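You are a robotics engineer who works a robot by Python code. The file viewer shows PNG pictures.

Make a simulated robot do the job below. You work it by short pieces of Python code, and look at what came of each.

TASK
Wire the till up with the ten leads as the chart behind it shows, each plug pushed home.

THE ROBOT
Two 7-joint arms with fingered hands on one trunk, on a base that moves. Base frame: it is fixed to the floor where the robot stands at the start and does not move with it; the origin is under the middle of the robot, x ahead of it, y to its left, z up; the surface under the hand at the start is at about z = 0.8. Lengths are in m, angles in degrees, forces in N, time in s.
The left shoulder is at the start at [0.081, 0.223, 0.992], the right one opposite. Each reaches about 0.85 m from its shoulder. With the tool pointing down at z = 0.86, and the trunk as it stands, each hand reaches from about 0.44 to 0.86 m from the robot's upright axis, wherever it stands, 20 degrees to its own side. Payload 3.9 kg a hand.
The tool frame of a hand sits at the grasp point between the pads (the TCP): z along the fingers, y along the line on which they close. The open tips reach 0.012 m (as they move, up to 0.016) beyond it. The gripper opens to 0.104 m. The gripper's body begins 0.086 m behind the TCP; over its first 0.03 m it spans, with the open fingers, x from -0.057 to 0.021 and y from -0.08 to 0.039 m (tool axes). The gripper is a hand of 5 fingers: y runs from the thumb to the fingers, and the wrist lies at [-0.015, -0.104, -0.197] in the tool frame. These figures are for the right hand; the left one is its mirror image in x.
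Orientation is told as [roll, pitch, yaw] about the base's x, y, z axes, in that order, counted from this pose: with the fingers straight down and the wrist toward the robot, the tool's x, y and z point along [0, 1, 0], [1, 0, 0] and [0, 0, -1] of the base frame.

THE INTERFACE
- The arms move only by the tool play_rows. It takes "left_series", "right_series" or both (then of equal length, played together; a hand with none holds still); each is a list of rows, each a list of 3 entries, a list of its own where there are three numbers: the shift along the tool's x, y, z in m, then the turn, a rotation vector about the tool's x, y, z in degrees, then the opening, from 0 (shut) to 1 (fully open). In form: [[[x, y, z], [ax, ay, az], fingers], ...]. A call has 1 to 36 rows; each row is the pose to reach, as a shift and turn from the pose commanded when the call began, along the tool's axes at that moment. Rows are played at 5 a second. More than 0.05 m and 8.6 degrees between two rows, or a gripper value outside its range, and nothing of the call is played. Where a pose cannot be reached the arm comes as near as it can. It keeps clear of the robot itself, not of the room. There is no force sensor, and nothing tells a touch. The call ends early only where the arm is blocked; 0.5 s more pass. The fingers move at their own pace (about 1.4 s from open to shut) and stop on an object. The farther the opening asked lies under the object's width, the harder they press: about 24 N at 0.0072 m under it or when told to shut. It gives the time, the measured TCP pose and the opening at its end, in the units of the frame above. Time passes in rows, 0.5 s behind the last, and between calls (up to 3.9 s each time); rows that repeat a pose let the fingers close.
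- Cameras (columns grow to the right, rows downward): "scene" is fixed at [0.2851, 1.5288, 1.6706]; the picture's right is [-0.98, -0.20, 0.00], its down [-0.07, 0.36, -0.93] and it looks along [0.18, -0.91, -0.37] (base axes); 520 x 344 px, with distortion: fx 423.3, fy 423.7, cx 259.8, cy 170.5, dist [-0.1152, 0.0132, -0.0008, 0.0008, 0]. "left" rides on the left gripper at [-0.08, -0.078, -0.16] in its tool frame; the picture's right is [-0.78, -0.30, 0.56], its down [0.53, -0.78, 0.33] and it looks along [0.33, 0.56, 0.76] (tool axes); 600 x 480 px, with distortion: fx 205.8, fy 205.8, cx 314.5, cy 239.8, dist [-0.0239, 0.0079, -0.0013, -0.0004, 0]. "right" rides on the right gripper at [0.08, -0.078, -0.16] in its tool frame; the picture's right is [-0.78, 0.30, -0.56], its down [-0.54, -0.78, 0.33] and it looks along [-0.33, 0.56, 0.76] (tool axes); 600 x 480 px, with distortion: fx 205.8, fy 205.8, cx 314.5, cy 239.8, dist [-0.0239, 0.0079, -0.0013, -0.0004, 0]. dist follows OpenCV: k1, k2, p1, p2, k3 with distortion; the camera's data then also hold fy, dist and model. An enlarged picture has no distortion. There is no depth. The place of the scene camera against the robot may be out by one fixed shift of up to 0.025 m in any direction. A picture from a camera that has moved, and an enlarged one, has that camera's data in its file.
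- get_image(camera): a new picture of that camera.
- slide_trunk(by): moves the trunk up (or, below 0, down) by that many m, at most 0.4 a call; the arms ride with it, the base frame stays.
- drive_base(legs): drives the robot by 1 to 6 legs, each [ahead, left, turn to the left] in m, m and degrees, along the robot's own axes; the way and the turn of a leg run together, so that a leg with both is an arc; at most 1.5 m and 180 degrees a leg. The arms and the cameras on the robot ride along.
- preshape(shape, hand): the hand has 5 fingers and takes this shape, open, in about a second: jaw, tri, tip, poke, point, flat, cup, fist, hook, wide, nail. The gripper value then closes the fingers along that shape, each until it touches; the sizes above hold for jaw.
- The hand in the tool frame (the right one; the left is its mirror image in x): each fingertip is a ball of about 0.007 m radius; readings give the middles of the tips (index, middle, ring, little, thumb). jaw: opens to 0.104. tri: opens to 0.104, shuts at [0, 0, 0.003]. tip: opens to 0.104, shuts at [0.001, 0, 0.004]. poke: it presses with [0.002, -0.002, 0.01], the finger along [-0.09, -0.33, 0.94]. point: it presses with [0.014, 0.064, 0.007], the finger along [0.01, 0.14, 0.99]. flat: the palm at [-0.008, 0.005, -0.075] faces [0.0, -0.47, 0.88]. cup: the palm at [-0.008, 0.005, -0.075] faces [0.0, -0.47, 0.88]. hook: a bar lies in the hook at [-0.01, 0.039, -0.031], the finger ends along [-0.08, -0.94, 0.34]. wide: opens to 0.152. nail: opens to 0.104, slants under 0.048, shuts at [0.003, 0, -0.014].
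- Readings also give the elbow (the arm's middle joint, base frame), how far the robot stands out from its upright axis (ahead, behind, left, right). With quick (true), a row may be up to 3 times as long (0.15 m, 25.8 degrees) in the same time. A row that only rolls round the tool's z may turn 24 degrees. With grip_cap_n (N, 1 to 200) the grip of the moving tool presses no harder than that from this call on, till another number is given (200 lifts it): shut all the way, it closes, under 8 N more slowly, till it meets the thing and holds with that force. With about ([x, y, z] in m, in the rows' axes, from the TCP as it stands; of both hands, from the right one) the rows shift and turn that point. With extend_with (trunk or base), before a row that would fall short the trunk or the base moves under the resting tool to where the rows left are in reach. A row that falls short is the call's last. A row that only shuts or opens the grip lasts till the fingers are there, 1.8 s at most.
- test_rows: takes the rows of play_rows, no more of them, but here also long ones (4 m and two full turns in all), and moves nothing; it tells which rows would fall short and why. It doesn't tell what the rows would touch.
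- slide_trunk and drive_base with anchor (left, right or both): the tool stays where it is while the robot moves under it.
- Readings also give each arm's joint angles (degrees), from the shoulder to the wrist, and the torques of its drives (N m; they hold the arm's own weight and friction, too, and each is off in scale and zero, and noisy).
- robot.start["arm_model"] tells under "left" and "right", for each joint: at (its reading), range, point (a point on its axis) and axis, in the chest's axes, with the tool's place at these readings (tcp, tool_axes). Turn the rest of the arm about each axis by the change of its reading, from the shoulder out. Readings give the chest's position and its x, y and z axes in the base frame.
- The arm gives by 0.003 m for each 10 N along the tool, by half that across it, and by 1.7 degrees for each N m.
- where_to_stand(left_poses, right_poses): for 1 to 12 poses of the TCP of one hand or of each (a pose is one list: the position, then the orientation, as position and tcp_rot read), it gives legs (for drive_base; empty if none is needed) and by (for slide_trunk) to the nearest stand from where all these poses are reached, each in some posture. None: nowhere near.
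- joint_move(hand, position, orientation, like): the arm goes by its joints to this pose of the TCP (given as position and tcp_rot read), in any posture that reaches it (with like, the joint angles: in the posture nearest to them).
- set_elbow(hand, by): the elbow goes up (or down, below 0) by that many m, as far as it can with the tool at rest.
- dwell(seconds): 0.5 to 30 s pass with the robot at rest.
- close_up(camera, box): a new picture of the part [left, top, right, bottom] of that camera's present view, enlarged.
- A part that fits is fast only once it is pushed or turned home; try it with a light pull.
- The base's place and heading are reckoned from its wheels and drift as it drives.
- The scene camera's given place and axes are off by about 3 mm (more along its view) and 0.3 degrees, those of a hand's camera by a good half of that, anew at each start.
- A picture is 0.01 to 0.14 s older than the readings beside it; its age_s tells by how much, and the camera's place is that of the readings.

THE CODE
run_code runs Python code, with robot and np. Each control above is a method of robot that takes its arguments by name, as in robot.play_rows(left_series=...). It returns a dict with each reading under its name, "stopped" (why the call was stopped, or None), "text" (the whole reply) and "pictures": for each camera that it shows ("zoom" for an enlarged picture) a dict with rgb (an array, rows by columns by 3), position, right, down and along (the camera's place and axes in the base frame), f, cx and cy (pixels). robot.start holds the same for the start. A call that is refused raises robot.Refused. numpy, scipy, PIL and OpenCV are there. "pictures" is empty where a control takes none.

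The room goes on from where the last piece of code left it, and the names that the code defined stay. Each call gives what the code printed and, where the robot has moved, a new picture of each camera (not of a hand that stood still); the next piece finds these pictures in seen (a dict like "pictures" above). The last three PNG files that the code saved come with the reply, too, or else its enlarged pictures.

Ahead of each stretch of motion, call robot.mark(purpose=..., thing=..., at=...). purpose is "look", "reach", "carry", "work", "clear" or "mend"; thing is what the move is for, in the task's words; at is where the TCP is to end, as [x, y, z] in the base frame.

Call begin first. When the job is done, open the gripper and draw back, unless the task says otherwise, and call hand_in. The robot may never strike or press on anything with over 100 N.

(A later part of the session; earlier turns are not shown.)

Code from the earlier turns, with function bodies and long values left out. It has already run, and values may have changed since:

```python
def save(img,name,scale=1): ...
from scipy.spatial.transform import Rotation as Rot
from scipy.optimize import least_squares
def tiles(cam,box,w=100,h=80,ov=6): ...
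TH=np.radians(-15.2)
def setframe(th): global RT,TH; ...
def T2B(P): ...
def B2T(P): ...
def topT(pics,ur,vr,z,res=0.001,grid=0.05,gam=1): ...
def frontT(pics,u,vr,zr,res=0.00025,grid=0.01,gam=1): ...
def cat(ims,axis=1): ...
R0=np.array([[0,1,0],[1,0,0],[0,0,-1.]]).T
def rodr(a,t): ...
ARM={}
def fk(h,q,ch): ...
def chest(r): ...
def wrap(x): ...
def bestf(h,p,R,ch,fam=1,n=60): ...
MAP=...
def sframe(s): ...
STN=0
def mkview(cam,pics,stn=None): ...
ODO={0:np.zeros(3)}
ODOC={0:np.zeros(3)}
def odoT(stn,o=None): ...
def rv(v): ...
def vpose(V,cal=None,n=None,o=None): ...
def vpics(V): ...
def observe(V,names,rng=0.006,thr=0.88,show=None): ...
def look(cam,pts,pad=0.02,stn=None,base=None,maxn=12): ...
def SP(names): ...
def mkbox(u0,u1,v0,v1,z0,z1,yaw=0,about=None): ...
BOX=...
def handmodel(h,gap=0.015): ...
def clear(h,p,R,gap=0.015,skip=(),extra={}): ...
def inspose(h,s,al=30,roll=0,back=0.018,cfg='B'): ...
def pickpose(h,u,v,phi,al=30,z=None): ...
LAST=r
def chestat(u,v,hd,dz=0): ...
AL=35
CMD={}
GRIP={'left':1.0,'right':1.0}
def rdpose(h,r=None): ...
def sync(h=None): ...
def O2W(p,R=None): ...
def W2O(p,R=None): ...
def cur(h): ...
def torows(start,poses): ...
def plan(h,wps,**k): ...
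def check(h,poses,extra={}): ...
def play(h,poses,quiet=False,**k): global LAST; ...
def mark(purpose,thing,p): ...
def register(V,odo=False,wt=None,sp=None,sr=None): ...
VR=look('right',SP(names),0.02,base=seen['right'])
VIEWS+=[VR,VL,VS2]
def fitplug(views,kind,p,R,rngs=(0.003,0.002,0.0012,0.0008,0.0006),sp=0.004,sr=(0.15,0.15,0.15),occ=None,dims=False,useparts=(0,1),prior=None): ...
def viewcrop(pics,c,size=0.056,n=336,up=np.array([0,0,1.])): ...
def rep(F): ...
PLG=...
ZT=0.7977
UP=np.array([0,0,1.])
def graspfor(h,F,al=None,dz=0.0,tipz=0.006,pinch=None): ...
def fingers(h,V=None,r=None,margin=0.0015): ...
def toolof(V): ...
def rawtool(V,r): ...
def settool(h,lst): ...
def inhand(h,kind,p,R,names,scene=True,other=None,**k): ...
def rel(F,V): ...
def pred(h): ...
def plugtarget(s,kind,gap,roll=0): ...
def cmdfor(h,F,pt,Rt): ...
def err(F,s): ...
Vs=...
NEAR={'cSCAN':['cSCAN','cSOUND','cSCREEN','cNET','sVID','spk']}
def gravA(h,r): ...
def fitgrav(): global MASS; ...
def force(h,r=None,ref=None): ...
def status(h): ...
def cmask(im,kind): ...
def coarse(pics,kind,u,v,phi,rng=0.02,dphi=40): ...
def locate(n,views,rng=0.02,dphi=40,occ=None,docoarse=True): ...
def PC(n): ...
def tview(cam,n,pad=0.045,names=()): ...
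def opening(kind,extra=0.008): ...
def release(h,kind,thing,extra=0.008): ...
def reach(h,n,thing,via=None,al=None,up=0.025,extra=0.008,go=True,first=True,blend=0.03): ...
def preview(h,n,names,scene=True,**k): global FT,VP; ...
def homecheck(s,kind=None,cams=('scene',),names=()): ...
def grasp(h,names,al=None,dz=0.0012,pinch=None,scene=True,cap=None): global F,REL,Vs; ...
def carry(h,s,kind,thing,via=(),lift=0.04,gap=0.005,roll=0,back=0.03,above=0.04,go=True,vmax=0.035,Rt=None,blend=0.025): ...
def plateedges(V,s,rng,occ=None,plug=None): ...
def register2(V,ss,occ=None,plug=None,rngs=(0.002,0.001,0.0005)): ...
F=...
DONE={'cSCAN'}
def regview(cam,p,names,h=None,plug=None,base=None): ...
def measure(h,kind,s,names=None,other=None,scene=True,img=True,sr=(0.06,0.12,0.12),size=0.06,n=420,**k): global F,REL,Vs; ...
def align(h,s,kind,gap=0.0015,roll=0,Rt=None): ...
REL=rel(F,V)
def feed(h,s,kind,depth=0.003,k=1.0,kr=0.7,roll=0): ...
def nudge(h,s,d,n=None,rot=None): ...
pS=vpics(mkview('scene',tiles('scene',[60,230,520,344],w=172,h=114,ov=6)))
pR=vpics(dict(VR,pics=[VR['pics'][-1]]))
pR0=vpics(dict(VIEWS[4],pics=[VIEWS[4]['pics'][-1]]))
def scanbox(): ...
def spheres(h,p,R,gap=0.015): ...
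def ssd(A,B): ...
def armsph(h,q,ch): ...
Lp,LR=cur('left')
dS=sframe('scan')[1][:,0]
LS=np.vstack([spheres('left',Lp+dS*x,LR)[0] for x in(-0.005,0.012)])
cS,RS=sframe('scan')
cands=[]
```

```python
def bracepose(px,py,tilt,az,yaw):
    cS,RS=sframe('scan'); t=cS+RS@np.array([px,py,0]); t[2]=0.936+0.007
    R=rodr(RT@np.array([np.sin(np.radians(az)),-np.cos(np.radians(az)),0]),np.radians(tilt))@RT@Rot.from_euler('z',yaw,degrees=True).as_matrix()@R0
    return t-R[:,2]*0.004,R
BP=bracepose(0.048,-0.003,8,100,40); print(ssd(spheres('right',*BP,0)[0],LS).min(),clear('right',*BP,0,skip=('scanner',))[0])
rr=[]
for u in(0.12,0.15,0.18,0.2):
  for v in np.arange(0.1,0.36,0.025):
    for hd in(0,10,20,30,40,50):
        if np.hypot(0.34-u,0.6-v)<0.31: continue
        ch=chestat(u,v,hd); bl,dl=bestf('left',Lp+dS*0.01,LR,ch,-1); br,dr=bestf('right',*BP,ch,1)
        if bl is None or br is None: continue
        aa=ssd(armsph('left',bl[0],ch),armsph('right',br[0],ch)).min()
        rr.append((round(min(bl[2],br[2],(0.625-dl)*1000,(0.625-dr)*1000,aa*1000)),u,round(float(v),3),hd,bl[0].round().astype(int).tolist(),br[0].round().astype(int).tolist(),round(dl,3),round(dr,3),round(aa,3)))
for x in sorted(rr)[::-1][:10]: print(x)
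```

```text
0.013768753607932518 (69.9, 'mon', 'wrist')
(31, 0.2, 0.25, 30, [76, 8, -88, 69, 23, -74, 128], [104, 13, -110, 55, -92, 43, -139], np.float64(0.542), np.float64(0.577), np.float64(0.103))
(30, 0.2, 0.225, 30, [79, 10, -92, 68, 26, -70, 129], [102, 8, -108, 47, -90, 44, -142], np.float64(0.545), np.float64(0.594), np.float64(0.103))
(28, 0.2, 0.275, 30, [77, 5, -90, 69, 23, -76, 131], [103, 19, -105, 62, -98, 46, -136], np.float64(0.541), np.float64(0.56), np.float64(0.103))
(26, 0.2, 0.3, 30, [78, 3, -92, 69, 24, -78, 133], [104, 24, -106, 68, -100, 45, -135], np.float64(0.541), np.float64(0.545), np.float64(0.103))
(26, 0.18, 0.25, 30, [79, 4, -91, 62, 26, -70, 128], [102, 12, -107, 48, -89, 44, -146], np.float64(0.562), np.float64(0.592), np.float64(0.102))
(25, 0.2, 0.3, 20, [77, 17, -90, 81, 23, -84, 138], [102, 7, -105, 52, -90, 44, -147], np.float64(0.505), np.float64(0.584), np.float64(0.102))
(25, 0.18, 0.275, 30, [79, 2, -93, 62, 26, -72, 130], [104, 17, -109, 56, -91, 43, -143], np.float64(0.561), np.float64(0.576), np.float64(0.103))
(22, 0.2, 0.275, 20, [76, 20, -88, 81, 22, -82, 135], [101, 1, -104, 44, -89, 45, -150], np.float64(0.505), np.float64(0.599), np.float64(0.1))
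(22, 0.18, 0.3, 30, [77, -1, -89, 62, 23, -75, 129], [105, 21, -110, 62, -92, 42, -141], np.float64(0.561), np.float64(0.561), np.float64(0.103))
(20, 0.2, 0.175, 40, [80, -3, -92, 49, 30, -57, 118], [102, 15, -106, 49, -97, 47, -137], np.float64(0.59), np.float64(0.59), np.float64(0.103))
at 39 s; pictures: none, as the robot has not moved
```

```python
cp,cR=cur('left'); mark('mend','second plug of the blue scanner lead',cp-dS*0.035+UP*0.015)
play('left',plan('left',[(cp-dS*0.014,cR),(cp-dS*0.035+UP*0.015,cR)],vmax=0.015,acc=2,blend=0.008))
def drive(u,v,hd,anchor=None):
    global LAST,STN
    x,y,a=LAST['robot x, y, heading']; p,R=O2W(np.array([x,y,0]),Rot.from_euler('z',a,degrees=True).as_matrix())
    a=np.arctan2(R[1,0],R[0,0]); d=R.T@(T2B([u,v,0])-p); th=np.radians(wrap(np.degrees(TH-a)+hd))
    Vm=np.eye(2) if abs(th)<1e-4 else np.array([[np.sin(th),np.cos(th)-1],[1-np.cos(th),np.sin(th)]])/th
    l=np.linalg.solve(Vm,d[:2]); leg=[round(float(l[0]),4),round(float(l[1]),4),round(float(np.degrees(th)),2)]
    pts=[]
    for t in np.linspace(0.1,1,10):
        tt=th*t; Vt=np.eye(2) if abs(tt)<1e-4 else np.array([[np.sin(tt),np.cos(tt)-1],[1-np.cos(tt),np.sin(tt)]])/tt
        pts.append(B2T(p+R@np.append(Vt@l*t,0))[:2])
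    pts=np.array(pts); assert pts[:,0].max()<0.215,pts
    r=robot.drive_base(legs=[leg],**({'anchor':anchor} if anchor else {})); LAST=r
    Ro,to=odoT(STN); o=ODO[STN]; STN+=1; x,y,a=r['robot x, y, heading']; c=np.array([x,y,0.]); ODOC[STN]=c; t=Ro@c+to-c; ODO[STN]=np.array([t[0],t[1],o[2]])
    sync(); print('leg',leg,'stopped',r['stopped'],'base now',B2T(O2W(c)).round(4),round(a+np.degrees(o[2]-TH),2))
    return r
# the anchored left hand must stay in reach all along the arc
b0=np.array([0.074,-0.087]); h0=np.radians(-21.6); th=np.radians(51.6); Rz=lambda a:np.array([[np.cos(a),-np.sin(a)],[np.sin(a),np.cos(a)]])
Vf=lambda t:np.array([[np.sin(t),np.cos(t)-1],[1-np.cos(t),np.sin(t)]])/t
l=np.linalg.solve(Vf(th),Rz(-h0)@(np.array([0.19,0.26])-b0))
for t in np.linspace(0.01,1,9):
    b=b0+Rz(h0)@Vf(th*t)@l*t; x,d=bestf('left',*cur('left'),chestat(b[0],b[1],np.degrees(h0+th*t)),-1); print(b.round(3),round(d,3),None if x is None else x[0].round())
save(np.zeros((8,8,3)),'a.png')
```

```text
left t 40.4 at [733.3 590.2 846.4] err [-0.5 -0.9  0.7] [-0.1  0.1  0. ] gap 14.7 idx [-2.1 12.6  3.7] th [ -2.  -15.1   3. ] q [53, 90, -77, 56, 60, -28, 104] 
   F [ 1.1  1.  -1.7]
[ 0.077 -0.084] 0.579 [  3.  68.  19.  54.  36. -45.  78.]
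[ 0.107 -0.049] 0.543 [  7.  77.  -7.  69.  38. -46. 101.]
[ 0.133 -0.01 ] 0.512 [ 25.  74. -27.  79.  31. -53. 108.]
[0.155 0.031] 0.489 [ 44.  70. -47.  86.  27. -60. 114.]
[0.172 0.075] 0.473 [ 57.  62. -62.  90.  25. -66. 119.]
[0.184 0.12 ] 0.467 [ 72.  53. -81.  92.  25. -70. 127.]
[0.192 0.167] 0.471 [ 75.  41. -85.  91.  24. -74. 129.]
[0.193 0.213] 0.484 [ 81.  28. -93.  87.  27. -76. 134.]
[0.19 0.26] 0.506 [ 80.  14. -92.  81.  26. -78. 133.]
at 40 s; pictures: scene, left, a.png
```

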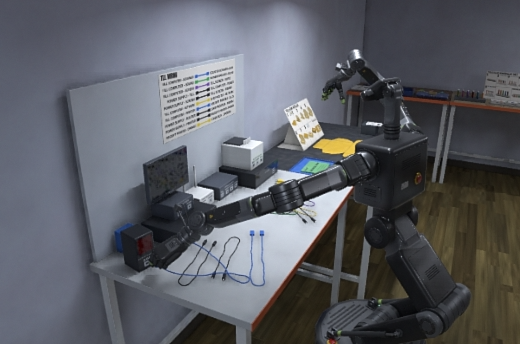

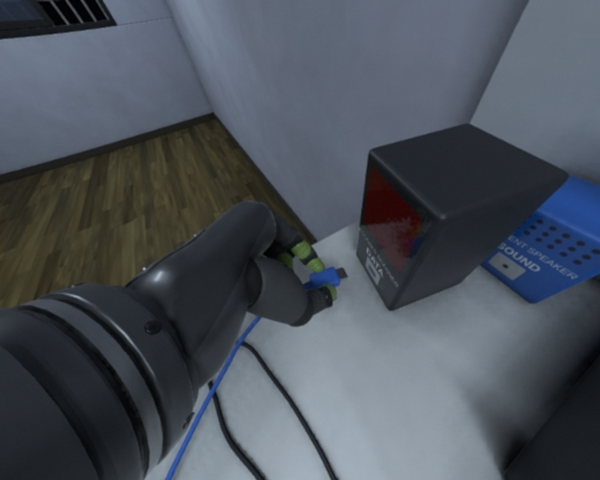

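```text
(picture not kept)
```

```python
mark('reach','counter scanner, to hold it steady',BP[0])
r=drive(0.19,0.26,30,anchor='left'); print(r['text'])
```

```text
leg [0.1447, 0.3483, 51.64] stopped None base now [0.1934 0.2567 0.    ] 29.16
t: 48.4
left_position: [0.8614, 0.3725, 0.8474]
left_tcp_rot: [-31.3, -4.1, 60.2]
left_finger_gap: 0.0148
left_shape: tip
left_fingertips: [[-0.0021, 0.0126, 0.0037], [0.0079, -0.0028, -0.0585], [0.025, -0.0036, -0.0661], [0.0364, -0.0051, -0.0714], [0.0003, -0.0152, 0.0026]]
left_joint angles: [72.2, 14.9, -80.8, 83.8, 18.2, -82.9, 125.7]
left_joint torques: [16.78, -1.07, 7.11, 1.57, -1.04, 0.05, -0.03]
left_elbow: [0.5034, 0.5582, 1.0049]
right_position: [0.7192, 0.1571, 1.2626]
right_tcp_rot: [0.0, 0.3, 14.6]
right_finger_gap: 0.1035
right_shape: jaw
right_fingertips: [[0.0062, 0.0587, 0.0025], [-0.0114, 0.0594, 0.004], [-0.0276, 0.0593, -0.0003], [-0.0435, 0.0565, -0.0188], [-0.0001, -0.0595, 0.0022]]
right_joint angles: [124.0, 34.5, -63.2, 95.2, -94.6, 112.9, -121.9]
right_joint torques: [13.26, -0.3, 4.9, -0.64, -0.58, -0.24, 0.12]
right_elbow: [0.6178, -0.1196, 1.2711]
trunk travel left (down, up): [-0.243, 0.148]
robot x, y, heading: [0.2511, 0.1974, 14.3]
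stands out: [0.656, 0.396, 0.355, 0.473]
chest position: [0.2509, 0.1952, 1.1278]
chest axes: [[0.9652, 0.2481, -0.0824], [-0.2489, 0.9685, 0.0007], [0.0799, 0.0198, 0.9966]]
at 48 s; pictures: scene, right, left
```

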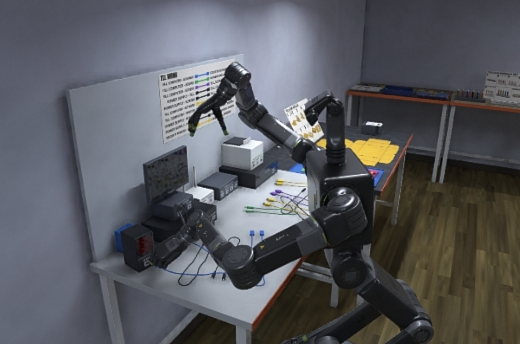

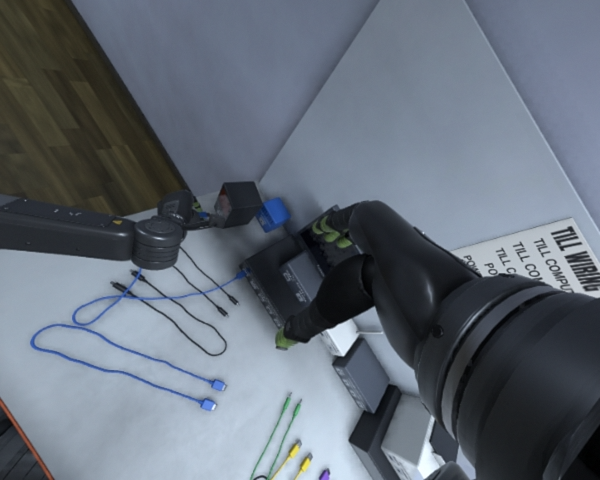

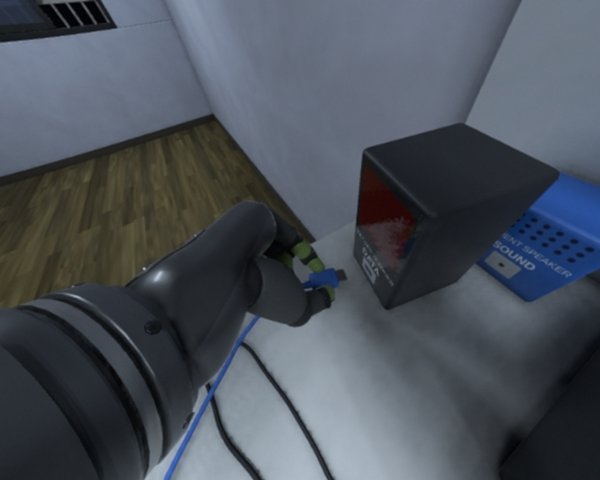

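```python
names=[s for s in MAP if s not in DONE and s!='scan']
VSn=look('scene',SP(names+['scan']),0.02); print('scene',observe(VSn,names+['scan'],rng=0.008))
show=[]; VR=look('right',SP(names+['scan']),0.025); print('right',observe(VR,names,rng=0.012,show=show)); print(register(VR,True),(ODO[STN]*[1000,1000,57.3]).round(2))
print('again',observe(VR,names,rng=0.004))
VL=look('left',SP(['scan','spk']),0.03); print('left',observe(VL,['spk','scan'],rng=0.01,show=show,thr=0.8))
save(cat([cat([s for s in show if s.shape==show[0].shape][:12]),cat([topT(vpics(VR),[0.74,0.98],[0.46,0.70],z,res=0.0005,grid=0.02,gam=0.6) for z in (ZT,0.936)])],0),'a.png')
```

```text
scene {'cPOW': [0.0, 0.7, 0.3], 'sPOW': [0.0, 0.5, 0.2], 'rPOW': [0.0, 0.7, 0.3], 'pTILL': [0.0, 0.2, 0.1], 'pSCREEN': [0.0, -0.0, -0.1], 'pROUTER': [0.0, -0.1, -0.1], 'pPRN': [0.0, -0.1, -0.1], 'prDATA': [0.0, -0.3, -0.0], 'prPOW': [0.0, -0.4, -0.0], 'prOPEN': [0.0, -0.5, -0.0], 'cash': [0.0, -0.6, -0.2]}
right {'cSCREEN': [0.0, -4.2, 5.0], 'cNET': [0.0, -4.1, 4.0], 'cPRN': [0.0, -4.0, 3.3], 'sVID': [0.0, -5.0, 3.4], 'sPOW': [0.0, -4.8, 2.4], 'rPOW': [-0.0, -5.4, -0.2], 'pTILL': [0.0, -6.1, -1.4], 'spk': [0.0, -7.1, 5.4], 'pSCREEN': [0.0, -6.7, -2.2], 'pROUTER': [-0.0, -7.3, -2.8], 'pPRN': [0.0, -8.0, -3.4], 'prDATA': [0.0, -10.7, -5.1], 'prPOW': [0.0, -11.8, -5.8]}
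([-0.0, 0.0, 0.3], [-0.05, 0.03, 0.01], 0.13) [1.47 1.95 0.14]
again {'cSOUND': [0.0, -0.1, 0.1], 'cSCREEN': [0.0, 0.0, 0.0], 'cNET': [0.0, -0.0, -0.1], 'cPRN': [0.0, -0.1, 0.0], 'sVID': [0.0, 0.0, 0.0], 'sPOW': [0.0, -0.0, -0.0], 'rPOW': [0.0, 0.2, 0.2], 'pTILL': [0.0, 0.0, 0.1], 'spk': [0.0, 0.0, -0.1], 'pSCREEN': [0.0, -0.0, -0.0], 'pROUTER': [0.0, -0.0, -0.0], 'pPRN': [0.0, -0.0, 0.0], 'prDATA': [0.0, -0.1, -0.1], 'prPOW': [0.0, -0.1, -0.1]}
left {'spk': [0.0, 0.6, -0.2], 'scan': [-0.1, -0.6, 0.4]}
at 48 s; pictures: a.png
```

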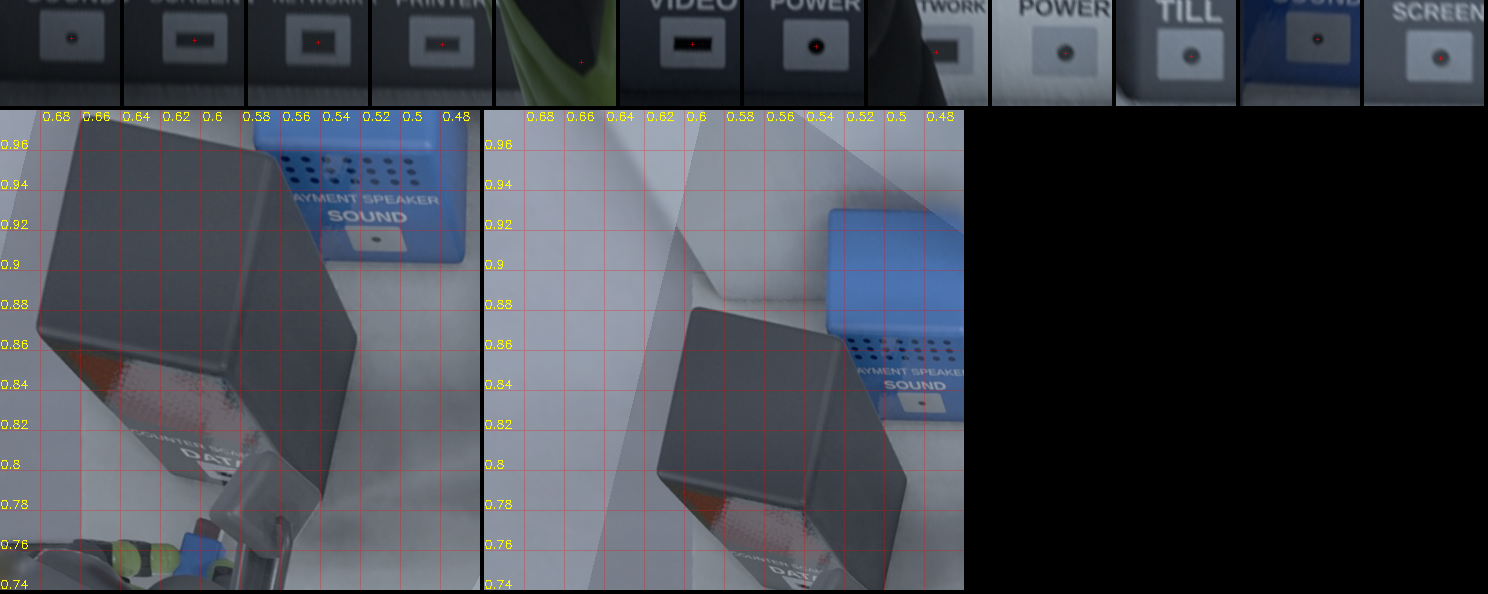

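```python
VIEWS.append(VR); MAP['scan'][3]=-12.5; scanbox()
BP=bracepose(0.050,-0.003,5,100,40); LSnow=spheres('left',*cur('left'))[0]
print(ssd(spheres('right',*BP,0)[0],LS).min())
poses=plan('right',[(BP[0]+UP*0.17+T2B([-0.03,-0.02,0]),BP[1],0.0),(BP[0]+UP*0.012,BP[1],0.0)],blend=0.06)
print(min(ssd(spheres('right',p,R,g*0.104)[0],LSnow).min() for p,R,g in poses))
t=check('right',poses)
if 'every row' in t['text']:
    play('right',poses); RFREE=LAST
    V,nn=regview('right',BP[0],['spk','sVID','cSOUND','cSCREEN','cNET','cPRN']); print(list(V['obs']),(V['n'][:3]*1000).round(1),(B2T(toolof(V)[0])*1000).round(1))
    VSn=look('scene',BP[0],0.05); save(cat([viewcrop(vpics(VSn),BP[0],0.14,420)[0],viewcrop(vpics(V),BP[0],0.12,420,up=RT[:,0])[0]]),'a.png')
```

```text
0.017382004467578635
0.04160365611454864
15 rows; min clear ((12.4, 'scanner', 'thumb'), 14) | every row is in reach
right fingertips at the last pose, as now bent (base frame): [[1.002, 0.353, 0.961], [1.01, 0.339, 0.959], [1.017, 0.323, 0.961], [1.021, 0.307, 0.979], [0.898, 0.299, 0.956]]
right t 52.7 at [834.4 564.7 962. ] err [-1.6  0.2  3. ] [-0.3 -0.1 -0.3] gap 0.0 idx [6.7 2.7 3.8] th [-1.8  0.6  0. ] q [96, 13, -86, 54, -111, 59, -144] 
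   F [-4.1 -4.9  3. ]
[] [0. 0. 0.] [835.1 565.2 961.1]
at 53 s; pictures: scene, right, a.png
```

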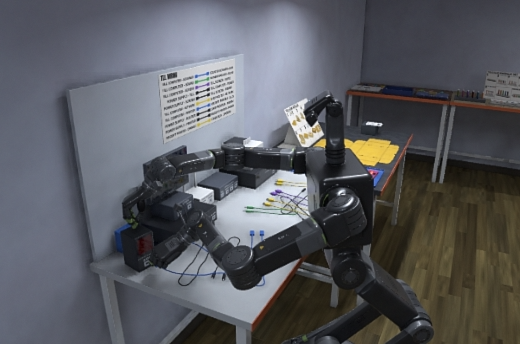

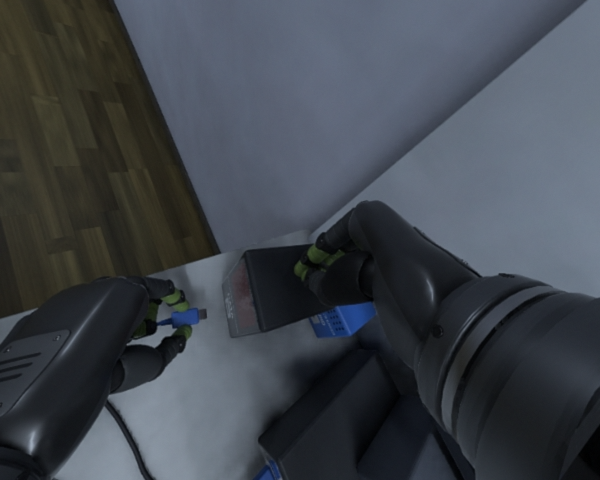

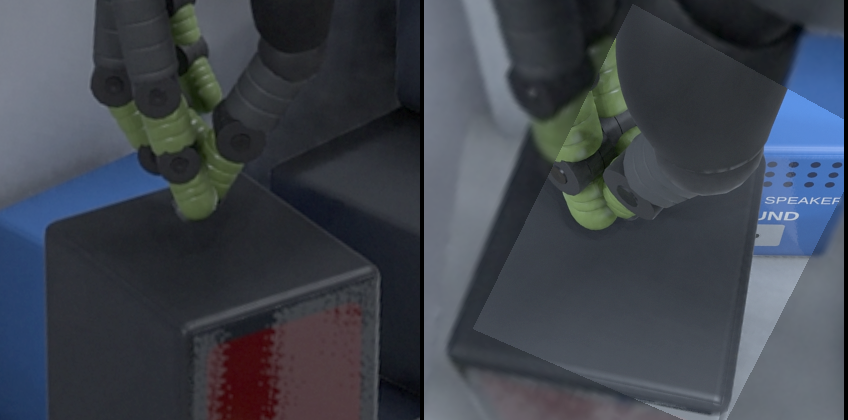

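```python
cp,cR=cur('right'); mark('work','counter scanner, held down',cp-UP*0.016)
play('right',[(cp-UP*d,cR,0) for d in (0.008,0.014,0.018,0.022,0.026)])
print(force('right',LAST,RFREE),LAST['right_fingertips']); status('left')
VSn=look('scene',BP[0],0.05); save(viewcrop(vpics(VSn),BP[0],0.14,420)[0],'a.png')
```

```text
right t 54.3 at [834.6 565.6 950.5] err [-1.3  1.1 17.5] [ 0.7 -1.  -0.3] gap 0.0 idx [6.7 2.7 3.8] th [-1.8  0.6  0. ] q [94, 13, -86, 54, -112, 57, -143] 
   F [ -5.3  -4.6 -20.9]
(array([ -0.9,   0.6, -24.1]), array([-0.2,  0.5,  0.2,  0.4, -0.1, -0. ,  0.1])) [[0.0067, 0.0027, 0.0038], [-0.0098, 0.0011, 0.0024], [-0.0267, 0.0035, 0.001], [-0.0428, 0.0059, -0.0115], [-0.0018, 0.0006, 0.0]]
left t 54.3 at [733.2 587.1 847. ] err [-1.5 -0.5 -0.4] [-0.  -0.1 -0. ] gap 15.4 idx [-2.1 12.6  3.7] th [ -1.5 -15.7   2.1] q [72, 15, -81, 84, 18, -83, 126] 
   F [ 0.1 -0.1 -1. ]
at 54 s; pictures: scene, right, a.png
```

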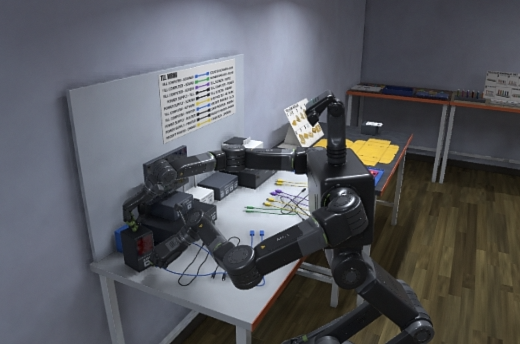

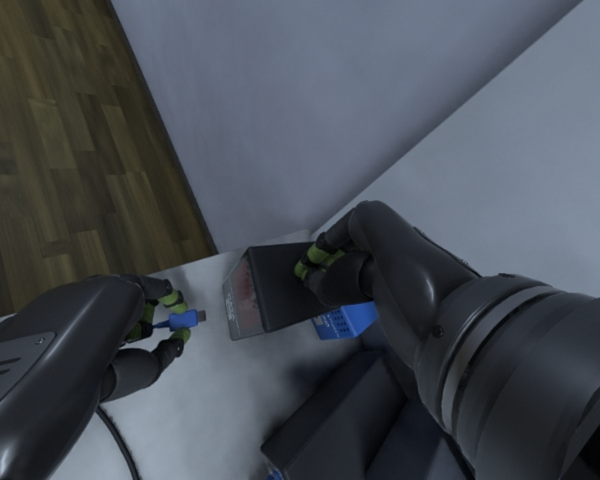

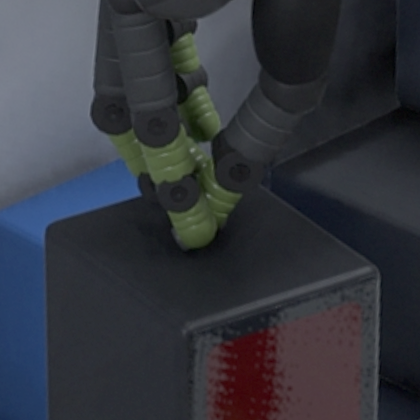

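```python
def play2(pl,pr):
    global LAST
    n=max(len(pl),len(pr)); pl=pl+[pl[-1]]*(n-len(pl)); pr=pr+[pr[-1]]*(n-len(pr)); assert n<=36
    r=robot.play_rows(left_series=torows(cur('left'),pl),right_series=torows(cur('right'),pr)); LAST=r
    for h,ps in(('left',pl),('right',pr)): CMD[h]=W2O(*ps[-1][:2]); GRIP[h]=ps[-1][2]; status(h)
    if r['stopped']: print(r['text'][:500]); sync(); raise RuntimeError('stopped')
def refit_scan(V,occ=None,plug=None):
    for rng in(0.003,0.0015,0.0007):
        X,N,Y,W=plateedges(V,'scan',rng,occ,plug); p,R=vpose(V); c,_=sframe('scan')
        def f(x): return np.concatenate([((((X-c)@rodr(UP,x[2]).T+c+T2B([x[0],x[1],0])-p)@R)*N).sum(1)*W/0.00015,[x[2]/0.03]])
        x=least_squares(f,np.zeros(3),x_scale=[1e-3,1e-3,0.02],loss='soft_l1').x; MAP['scan'][0]+=x[0]; MAP['scan'][1]+=x[1]; MAP['scan'][3]+=np.degrees(x[2])
    scanbox(); print('scan',np.round(MAP['scan'][:4],4),len(X))
p,R=pred('left'); V=look('left',np.vstack([p,SP(['scan','spk'])]),0.025); observe(V,['spk']); print(register2(V,['spk'])); refit_scan(V,fingers('left',V))
NEAR['scan']=['scan','spk']; measure('left','usb','scan',scene=False,img=False)
pt,Rp=plugtarget('scan','usb',0.003); tp_,tR_=cmdfor('left',F,pt,Rp); dS=Rp[:,0]
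pl=plan('left',[(tp_-dS*0.012+UP*0.001,tR_),(tp_,tR_)],vmax=0.012,acc=1.5,blend=0.01); print(ssd(spheres('left',tp_+dS*0.012,tR_)[0],spheres('right',*O2W(*rdpose('right')),0)[0]).min())
cp,cR=cur('right'); mark('carry','second plug of the blue scanner lead',tp_)
play2(pl,[(cp-UP*0.002,cR,0),(cp-UP*0.004,cR,0)])
measure('left','usb','scan',scene=False,other='right',n=500)
```

```text
([-1.5, 0.2, -0.7], [-0.05, 0.03, 0.05], 'holes', [0.19], 'edges', 64, 0.04)
scan [  0.7876   0.5777   0.8215 -12.2602] 64
  own ['scan', 'spk'] ([-1.6, 0.1, -0.8], [-0.06, 0.01, 0.07], 'holes', [0.3, 0.2], 'edges', 128, 0.019)
  vs scan tip [-28.76  -2.21  15.48] face -37.8 ypr [-1.8  0.5  0.1] sd [0.17 0.15 0.39] [1.5 0.5 0.3] [(148, 0.02)]
  in hand [-10.7   1.4  18.1] actual-cmd [-2.9 -1.3 -0.6]
0.018795660632214647
left t 55.8 at [758.  583.2 832.4] err [-2.1 -0.4  0.7] [-0.1 -0.4  0.1] gap 15.4 idx [-2.1 12.6  3.7] th [ -1.5 -15.7   2.1] q [72, 10, -81, 75, 16, -80, 126] 
   F [-0.4  0.2 -0.5]
right t 55.8 at [833.8 566.  949.9] err [-2.2  1.5 20.9] [ 0.8 -1.2 -0.3] gap 0.0 idx [7.2 3.  4.2] th [-1.8  0.6  0. ] q [94, 13, -86, 54, -112, 56, -143] 
   F [ -4.5  -3.7 -26. ]
  own ['scan', 'spk'] ([-2.9, -0.3, -1.3], [-0.06, 0.03, 0.1], 'holes', [0.35, 0.2], 'edges', 117, 0.036)
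  other [] ([-1.2, -0.1, 1.2], [-0.0, -0.0, 0.02], 'holes', [], 'edges', 64, 0.022)
  vs scan tip [-3.59 -0.71  2.7 ] face -12.6 ypr [-0.9 -2.5 -2.5] sd [0.16 0.14 0.38] [1.8 0.5 0.3] [(150, 0.06)]
  vs scan tip [-3.53 -0.13  1.5 ] face -12.5 ypr [-0.1 -0.8  1.7] sd [0.04 0.04 0.11] [0.6 0.4 0.2] [(151, 0.05), (178, 0.06)]
  in hand [-11.2   1.1  17.6] actual-cmd [-3.5 -1.  -0. ]
at 56 s; pictures: scene, left, a.png
```

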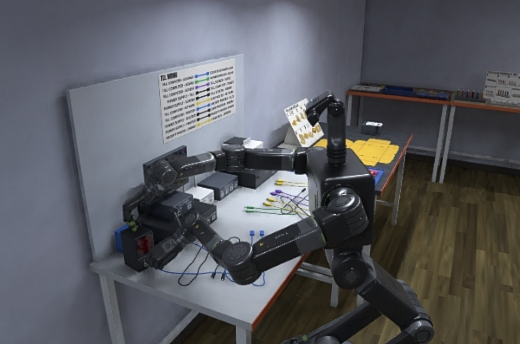

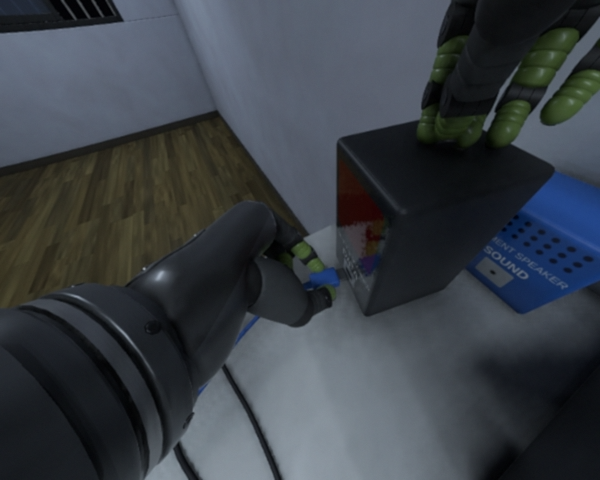

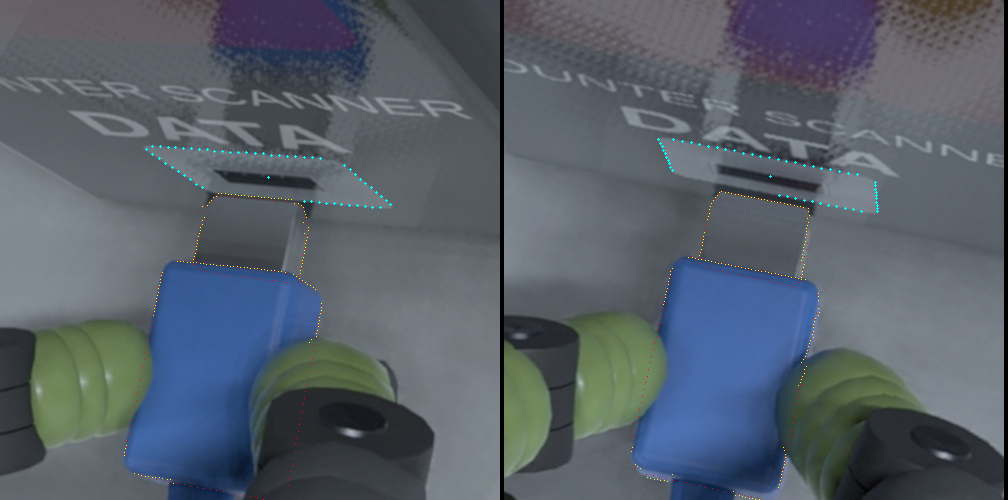

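```python
G=fitplug([vpics(Vs[0])],'usb',F['p'],F['R'],occ=fingers('left',Vs[0]),sr=(0.06,0.12,0.12),sp=0.002,rngs=(0.0008,0.0006,0.0004)); err(G,'scan')
LFREE=LAST; mark('work','second plug of the blue scanner lead',inspose('left','scan',AL)[0])
rows=feed('left','scan','usb',depth=0.003,k=1.0,kr=0.5); pe,Re,_=rows[-1]; Rs=sframe('scan')[1]
rows+=[(pe+Rs@np.array([0.007,-0.0012,-0.0008])*t,Re,0) for t in(0.33,0.67,1)]
play('left',rows); print(force('left',LAST,LFREE))
measure('left','usb','scan',scene=False,other='right',n=500,useparts=(0,),rngs=(0.004,0.002,0.0012,0.0008,0.0006))
```

```text
vs scan tip [-3.59 -0.71  2.69] face -12.6 ypr [-0.9 -2.5 -1.9] sd [0.15 0.14 0.38] [1.8 0.5 0.3] [(147, 0.05)]
left t 57.7 at [768.4 581.8 830.7] err [-4.7  2.   1.1] [0.4 0.1 0.5] gap 14.9 idx [-1.4 12.7  3.4] th [  0.8 -14.    1.6] q [72, 7, -80, 70, 17, -79, 125] 
   F [11.5 -2.1 -3.1]
(array([11.9, -2.3, -2.6]), array([ 0.1, -0.1,  0.3, -0.1,  0.1,  0. , -0.2]))
  own ['spk'] ([-2.1, -0.1, -0.2], [-0.05, 0.02, 0.03], 'holes', [0.21], 'edges', 100, 0.029)
  other [] ([-0.5, -0.7, 0.8], [-0.01, 0.01, 0.01], 'holes', [], 'edges', 32, 0.02)
  vs scan tip [ 3.54 -0.05  0.19] face -5.5 ypr [-1.5  0.5 -0. ] sd [0.2  0.24 0.62] [2.  0.7 0.3] [(82, 0.02)]
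  vs scan tip [ 3.53 -0.02  0.05] face -5.5 ypr [-1.4  1.1  1.7] sd [0.05 0.06 0.18] [0.7 0.5 0.2] [(83, 0.03), (102, 0.05)]
  in hand [-9.4  1.1 16.7] actual-cmd [-7.4  1.1  1.4]
at 58 s; pictures: scene, left, a.png
```

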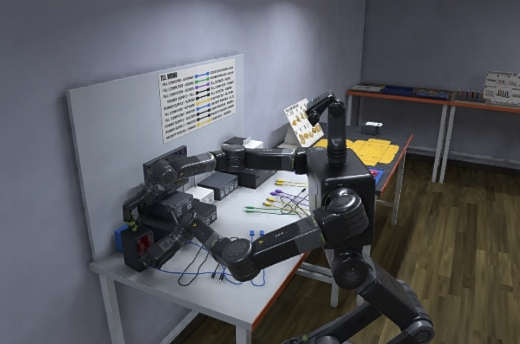

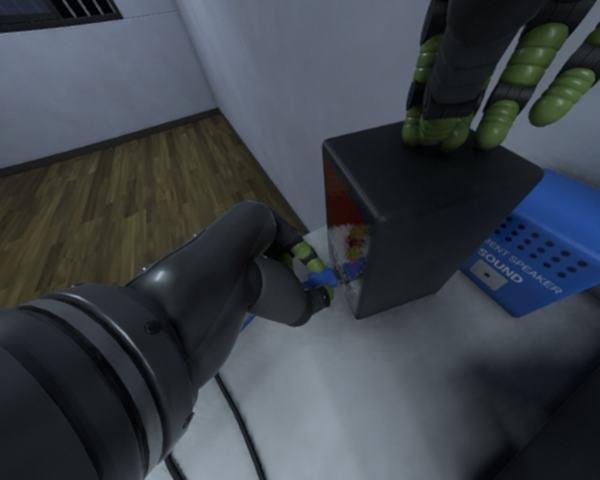

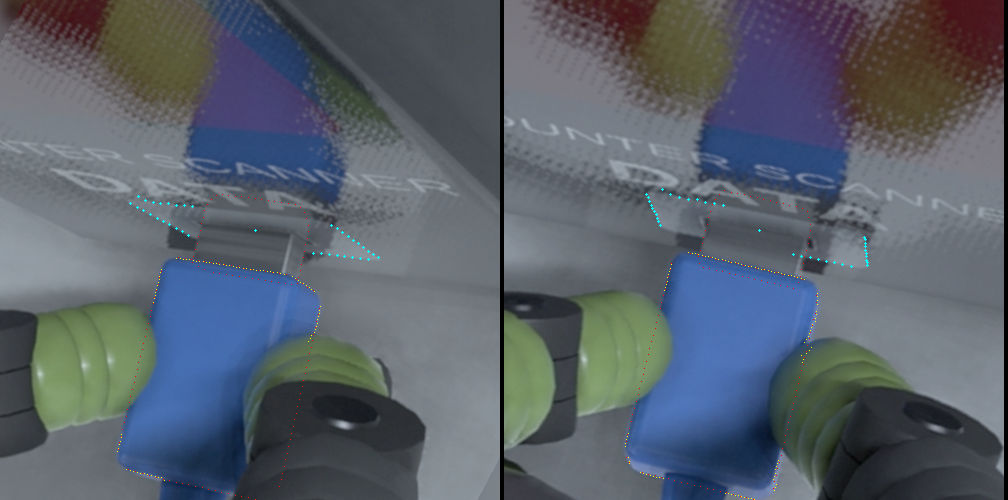

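```python
play('left',nudge('left','scan',[9.5,-1.6,-1.0])); print(force('left',LAST,LFREE))
measure('left','usb','scan',scene=False,other='right',n=500,useparts=(0,),rngs=(0.004,0.002,0.0012,0.0008,0.0006))
```

```text
left t 59.1 at [774.  579.5 830.6] err [-8.1  3.3  2. ] [0.1 0.1 0.5] gap 13.8 idx [-1.4 12.7  3.4] th [  1.1 -12.6   2.1] q [72, 6, -80, 68, 18, -78, 124] 
   F [20.3 -3.3 -5.7]
(array([20.8, -3.4, -5.2]), array([-0.1, -0.1,  0.1, -0. , -0. ,  0. , -0.1]))
  own ['spk'] ([-1.5, -0.1, 0.3], [-0.07, 0.0, 0.09], 'holes', [0.22], 'edges', 87, 0.041)
  other [] ([-0.6, -0.7, 0.8], [-0.01, 0.01, 0.01], 'holes', [], 'edges', 25, 0.025)
  vs scan tip [ 8.68  0.17 -0.18] face -0.3 ypr [-1.3 -0.2  0.4] sd [0.21 0.26 0.66] [2.1 0.7 0.3] [(79, 0.02)]
  vs scan tip [ 8.62 -0.09  0.3 ] face -0.4 ypr [-1.4 -0.4  2. ] sd [0.05 0.06 0.19] [0.7 0.5 0.2] [(79, 0.03), (83, 0.04)]
  in hand [-8.3  1.3 15.4] actual-cmd [-10.    3.1   1.9]
at 59 s; pictures: scene, left, a.png
```

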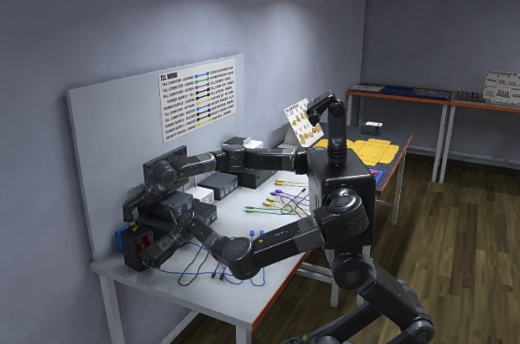

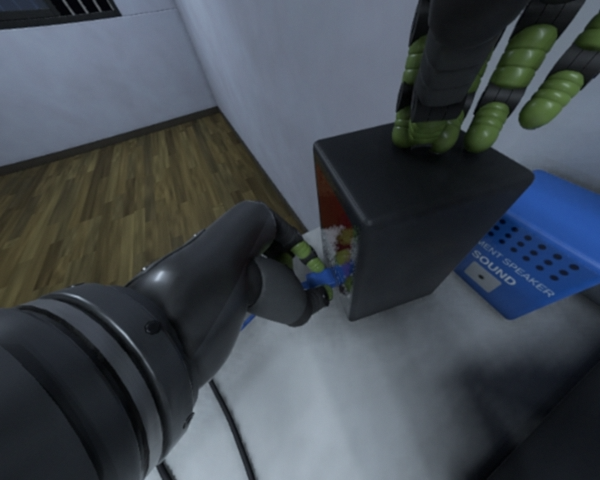

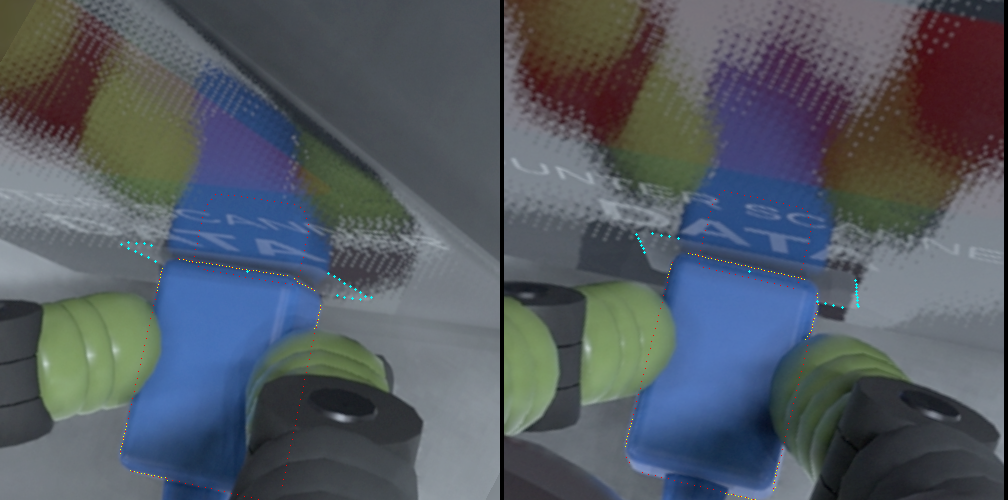

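```python
keep=list(MAP['scan']); Rs=sframe('scan')[1]
for back in (0,0.015,0.025,0.035):
    MAP['scan'][:2]=(np.array(keep[:3])-B2T(Rs[:,0])*back)[:2]; scanbox(); rr=[]
    for h in('left','right'):
      rr=[]
      for al in (15,25,35):
        for roll in range(0,61,5):
            m=min(clear(h,*inspose(h,'spk',al,roll,b),0.011)[0] for b in (0.018,0.036)); rr.append((m[0],al,roll,m[1],m[2]))
      print(back,h,[max(x for x in rr if x[1]==a) for a in(15,25,35)])
MAP['scan']=keep; scanbox(); save(np.zeros((8,8,3)),'a.png')
```

```text
0 left [(-24.2, 15, 0, 'mon', 'cam'), (-25.6, 25, 0, 'scanner', 'index'), (-11.9, 35, 20, 'scanner', 'index')]
0 right [(-0.6, 15, 40, 'scanner', 'thumb'), (-0.6, 25, 40, 'scanner', 'thumb'), (0.1, 35, 45, 'scanner', 'thumb')]
0.015 left [(-24.2, 15, 0, 'mon', 'cam'), (-23.7, 25, 0, 'mon', 'cam'), (-8.8, 35, 20, 'comp', 'wrist')]
0.015 right [(8.0, 15, 35, 'comp', 'mid'), (5.2, 25, 35, 'scanner', 'thumb'), (5.7, 35, 40, 'scanner', 'thumb')]
0.025 left [(-24.2, 15, 0, 'mon', 'cam'), (-23.7, 25, 0, 'mon', 'cam'), (-8.8, 35, 20, 'comp', 'wrist')]
0.025 right [(9.1, 15, 30, 'scanner', 'wrist'), (9.6, 25, 35, 'table', 'index'), (6.7, 35, 40, 'comp', 'palm1')]
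0.035 left [(-24.2, 15, 0, 'mon', 'cam'), (-23.7, 25, 0, 'mon', 'cam'), (-8.0, 35, 15, 'scanner', 'mid')]
0.035 right [(10.1, 15, 30, 'speaker', 'index'), (9.6, 25, 35, 'table', 'index'), (6.7, 35, 40, 'comp', 'palm1')]
at 59 s; pictures: a.png
```

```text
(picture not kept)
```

```python
chn=(O2W(chest(LAST)[0]),odoT(STN)[0]@chest(LAST)[1]); chn=chestat(0.195,0.259,29.3)
def show(h,name,p,R,ch):
    s=name.ljust(12)
    for fam in(1,-1):
        b,d=bestf(h,p,R,ch,fam,120); s+=(' m%3d %s ez%.2f'%(b[2],' '.join('%4d'%x for x in b[0]),b[1][2]) if b else ' -').ljust(48)
    print(s,'d%.2f'%d)
PLG.update({'K2a':('bar',0.552,0.508,104),'K2b':('bar',0.514,0.497,104),'K3a':('bar',0.411,-0.008,140),'K3b':('bar',0.38,-0.033,140),'K4a':('bar',0.533,-0.316,-92),'K4b':('bar',0.492,-0.314,-92),'Y2a':('net',0.677,-0.33,15),'Y2b':('net',0.686,-0.369,15)})
for n in ['K1a','K1b','B1a','B1b']:
    for al in (25,35): show('right',n+' %d'%al,*pickpose('right',*PLG[n][1:],al=al),chn)
for n in ['Ga','Gb','Y1a','Y1b','Pa','Pb','K2a','K2b','K3a','K3b','K4a','Y2b']: show('right',n,*pickpose('right',*PLG[n][1:],al=30),chn)
for s in ['cSOUND','cSCREEN','cNET','cPRN','cPOW','sVID','sPOW','rNET','pTILL','pPRN','prDATA','cash']: show('right',s,*inspose('right',s,30),chn)
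show('right','spk',*inspose('right','spk',28,36),chn)
save(np.zeros((8,8,3)),'a.png')
```

```text
K1a 25       m 10   94    4 -133   43  -43  104   52 ez1.11  m 10   94    4 -133   43  136 -104 -127 ez1.11  d0.60
K1a 35       m  3   90   -3 -141   30  -41  111   52 ez1.09  m  3   90   -3 -141   30  138 -111 -127 ez1.09  d0.62
K1b 25       m 16   97   10 -129   60  -46   98   61 ez1.13  m 16   97   10 -129   60  133  -98 -118 ez1.13  d0.57
K1b 35       m 10   95    2 -135   51  -43  104   63 ez1.12  m 10   95    2 -135   51  136 -104 -116 ez1.12  d0.58
B1a 25       m 23   99   35 -123  108  -66   91   77 ez1.14  m 23   99   35 -123  108  113  -91 -102 ez1.14  d0.40
B1a 35       m 19   98   28 -127  105  -64   94   83 ez1.14  m 19   98   28 -127  105  115  -94  -96 ez1.14  d0.42
B1b 25       m 24   96   38 -121  117  -69   90   85 ez1.12  m 24   96   38 -121  117  110  -90  -94 ez1.12  d0.36
B1b 35       m 21   96   31 -125  113  -66   92   91 ez1.12  m 21   96   31 -125  113  113  -92  -88 ez1.12  d0.38
Ga           m  3   64   87 -102  140 -160   96   -3 ez1.11  -                                               d0.25
Gb           m  3    1   97  -43  137 -160   84    0 ez1.16  m  3  109   98 -143  137   16  -89  165 ez1.10  d0.27
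Y1a          m 12    6  101  -54  141 -151   91   20 ez1.17  m 12    6  101  -54  141   28  -91 -159 ez1.17  d0.25
Y1b          m  9    4  110  -60  137 -154   77   23 ez1.22  m 15    4  110  -60  137   25  -77 -156 ez1.22  d0.27
Pa           m 13    9  114  -68  126 -150   64   21 ez1.25  m 16  107  126 -130  126   20  -86  154 ez1.07  d0.32
Pb           m 10   38  115  -92  122 -153   62    8 ez1.23  m 17    4  117  -72  122   25  -55 -154 ez1.26  d0.34
K2a          m  9  109    5 -137  117 -154   60   -7 ez1.19  m 39   76   24 -101  117   18  -75  132 ez1.03  d0.36
K2b          m  9  108    2 -136  122 -154   67   -4 ez1.19  m 32   77   21 -106  122   17  -81  139 ez1.03  d0.34
K3a          m 27    0  119  -94  129   45   43   25 ez1.27  m 22   10  120 -100  129 -141  -39 -147 ez1.27  d0.30
K3b          m 28    1  118 -103  127   43   48   21 ez1.26  m 19   12  119 -109  127 -142  -44 -152 ez1.27  d0.32
K4a          m 36   18  110  -74   96  -82   76   28 ez1.22  m 21   44  109  -89   96   89  -85 -150 ez1.19  d0.45
Y2b          m 18   88  127 -118   92 -145   28  -57 ez1.13  m 32    7  114  -90   92  -29  -25 -124 ez1.24  d0.46
cSOUND       m 18  102   11 -128   84  -96   96   20 ez1.16  m 13  105    8 -133   84   88  -92 -158 ez1.17  d0.49
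cSCREEN      m 18  103   18 -128   93  -99   96   23 ez1.16  m 15  105   17 -131   93   82  -94 -156 ez1.17  d0.46
cNET         m 17  103   26 -128  100 -104   97   24 ez1.16  m 16  103   26 -128  100   75  -97 -155 ez1.16  d0.43
cPRN         m 15  105   33 -131  107 -107   97   25 ez1.17  m 15  105   33 -131  107   72  -97 -154 ez1.17  d0.41
cPOW         m 15  104   42 -130  112 -114   99   23 ez1.16  m 15  104   42 -130  112   65  -99 -156 ez1.16  d0.38
sVID         m 17  110   18 -128   81  -96   97    7 ez1.20  m  0  114   14 -137   81   89  -90 -172 ez1.22  d0.51
sPOW         m 16  113   29 -130   93 -102   96    8 ez1.21  m  2  120   22 -144   93   87  -85 -169 ez1.25  d0.46
rNET         m 21   98   57 -121   98 -127   93   -1 ez1.13  m  7   61   59  -70   98   32 -107  162 ez1.03  d0.44
pTILL        m 24   94   80 -115  105 -139   88  -12 ez1.12  m 17   20   74  -29  105   28  -97  152 ez1.04  d0.41
pPRN         m 26    1   99  -33   98 -137   65  -17 ez1.17  m 19  108   96 -127   98   35  -74  151 ez1.11  d0.44
prDATA       m 31   57  114  -79  102 -132   60  -38 ez1.20  m 33   79  113  -91  102   44  -67  134 ez1.15  d0.43
cash         m 36   59  109 -105   71 -127   25  -42 ez1.17  m 36   64  110 -107   71   52  -26  134 ez1.17  d0.53
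spk          m 26   84    3  -88   34 -118   75   -8 ez1.07  m 16   69   -6  -25   34    0  -85  155 ez1.00  d0.61
at 59 s; pictures: a.png
```

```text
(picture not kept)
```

```python
cp,cR=cur('left'); rp,rR=cur('right'); Rs=sframe('scan')[1]
pn=cp+Rs@np.array([-0.0098,0.0026,0.0019]); mark('work','plug in the counter scanner, light pull',pn-Rs[:,0]*0.022)
pl=[(cp+(pn-cp)*t,cR,0) for t in(0.4,0.8,1,1,1)]+[(pn-Rs[:,0]*d,cR,0) for d in(0.002,0.006,0.011,0.016,0.021,0.024)]
pr=[(rp,rR,0)]+[(rp+UP*d,rR,0) for d in(0.004,0.014,0.028,0.045,0.06,0.07)]
play2(pl,pr); print(force('left',LAST,LFREE))
MAP['scan'][:2]=(np.array(MAP['scan'][:3])-B2T(Rs[:,0])*0.021)[:2].tolist(); scanbox()
p,R=pred('left'); V=look('left',np.vstack([p,SP(['scan','spk'])]),0.025); observe(V,['spk']); print(register2(V,['spk'])); tp,tR=toolof(V)
F=fitplug([vpics(V)],'usb',tp+tR@REL[0],tR@REL[1],occ=fingers('left',V),useparts=(0,),rngs=(0.004,0.002,0.0012,0.0008,0.0006),sr=(0.04,0.1,0.1),sp=0.002); rep(F)
Vo=look('right',np.vstack([p,SP(['scan','spk'])]),0.03)
save(cat([viewcrop(vpics(V),F['p'],0.06,420,up=RT[:,0])[0],viewcrop(vpics(Vo),F['p'],0.06,420,up=RT[:,0])[0]]),'a.png')
```

```text
left t 61.7 at [750.1 583.9 829. ] err [ 0.5 -2.1 -1.5] [-0.1 -0.3  0.1] gap 13.0 idx [-0.3 13.   3.3] th [  0.  -13.9   1.5] q [71, 12, -80, 78, 17, -81, 127] 
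   F [-2.8  1.  -2.4]
right t 61.7 at [ 832.3  564.9 1000.6] err [-3.6  0.5  1.6] [-0.3 -0.4 -0.3] gap 0.0 idx [6.7 2.5 4.2] th [-1.8  0.6  0. ] q [99, 13, -84, 53, -108, 62, -145] 
   F [-2.8 -3.   1.2]
(array([-2.4,  0.7, -1.8]), array([-0.3, -0. ,  0.2,  0.1, -0.1, -0. , -0. ]))
([-0.9, 0.1, 0.6], [-0.07, 0.01, 0.06], 'holes', [0.19], 'edges', 64, 0.049)
usb [766.1 582.  821.6] ypr [-12.6  -2.2   1.7] sd [0.21 0.23 0.61] [1.7 0.7 0.3] [(86, 0.02)] [25.7 17.5 10.9  9.  12.   4.5]
at 62 s; pictures: scene, right, left, a.png
```

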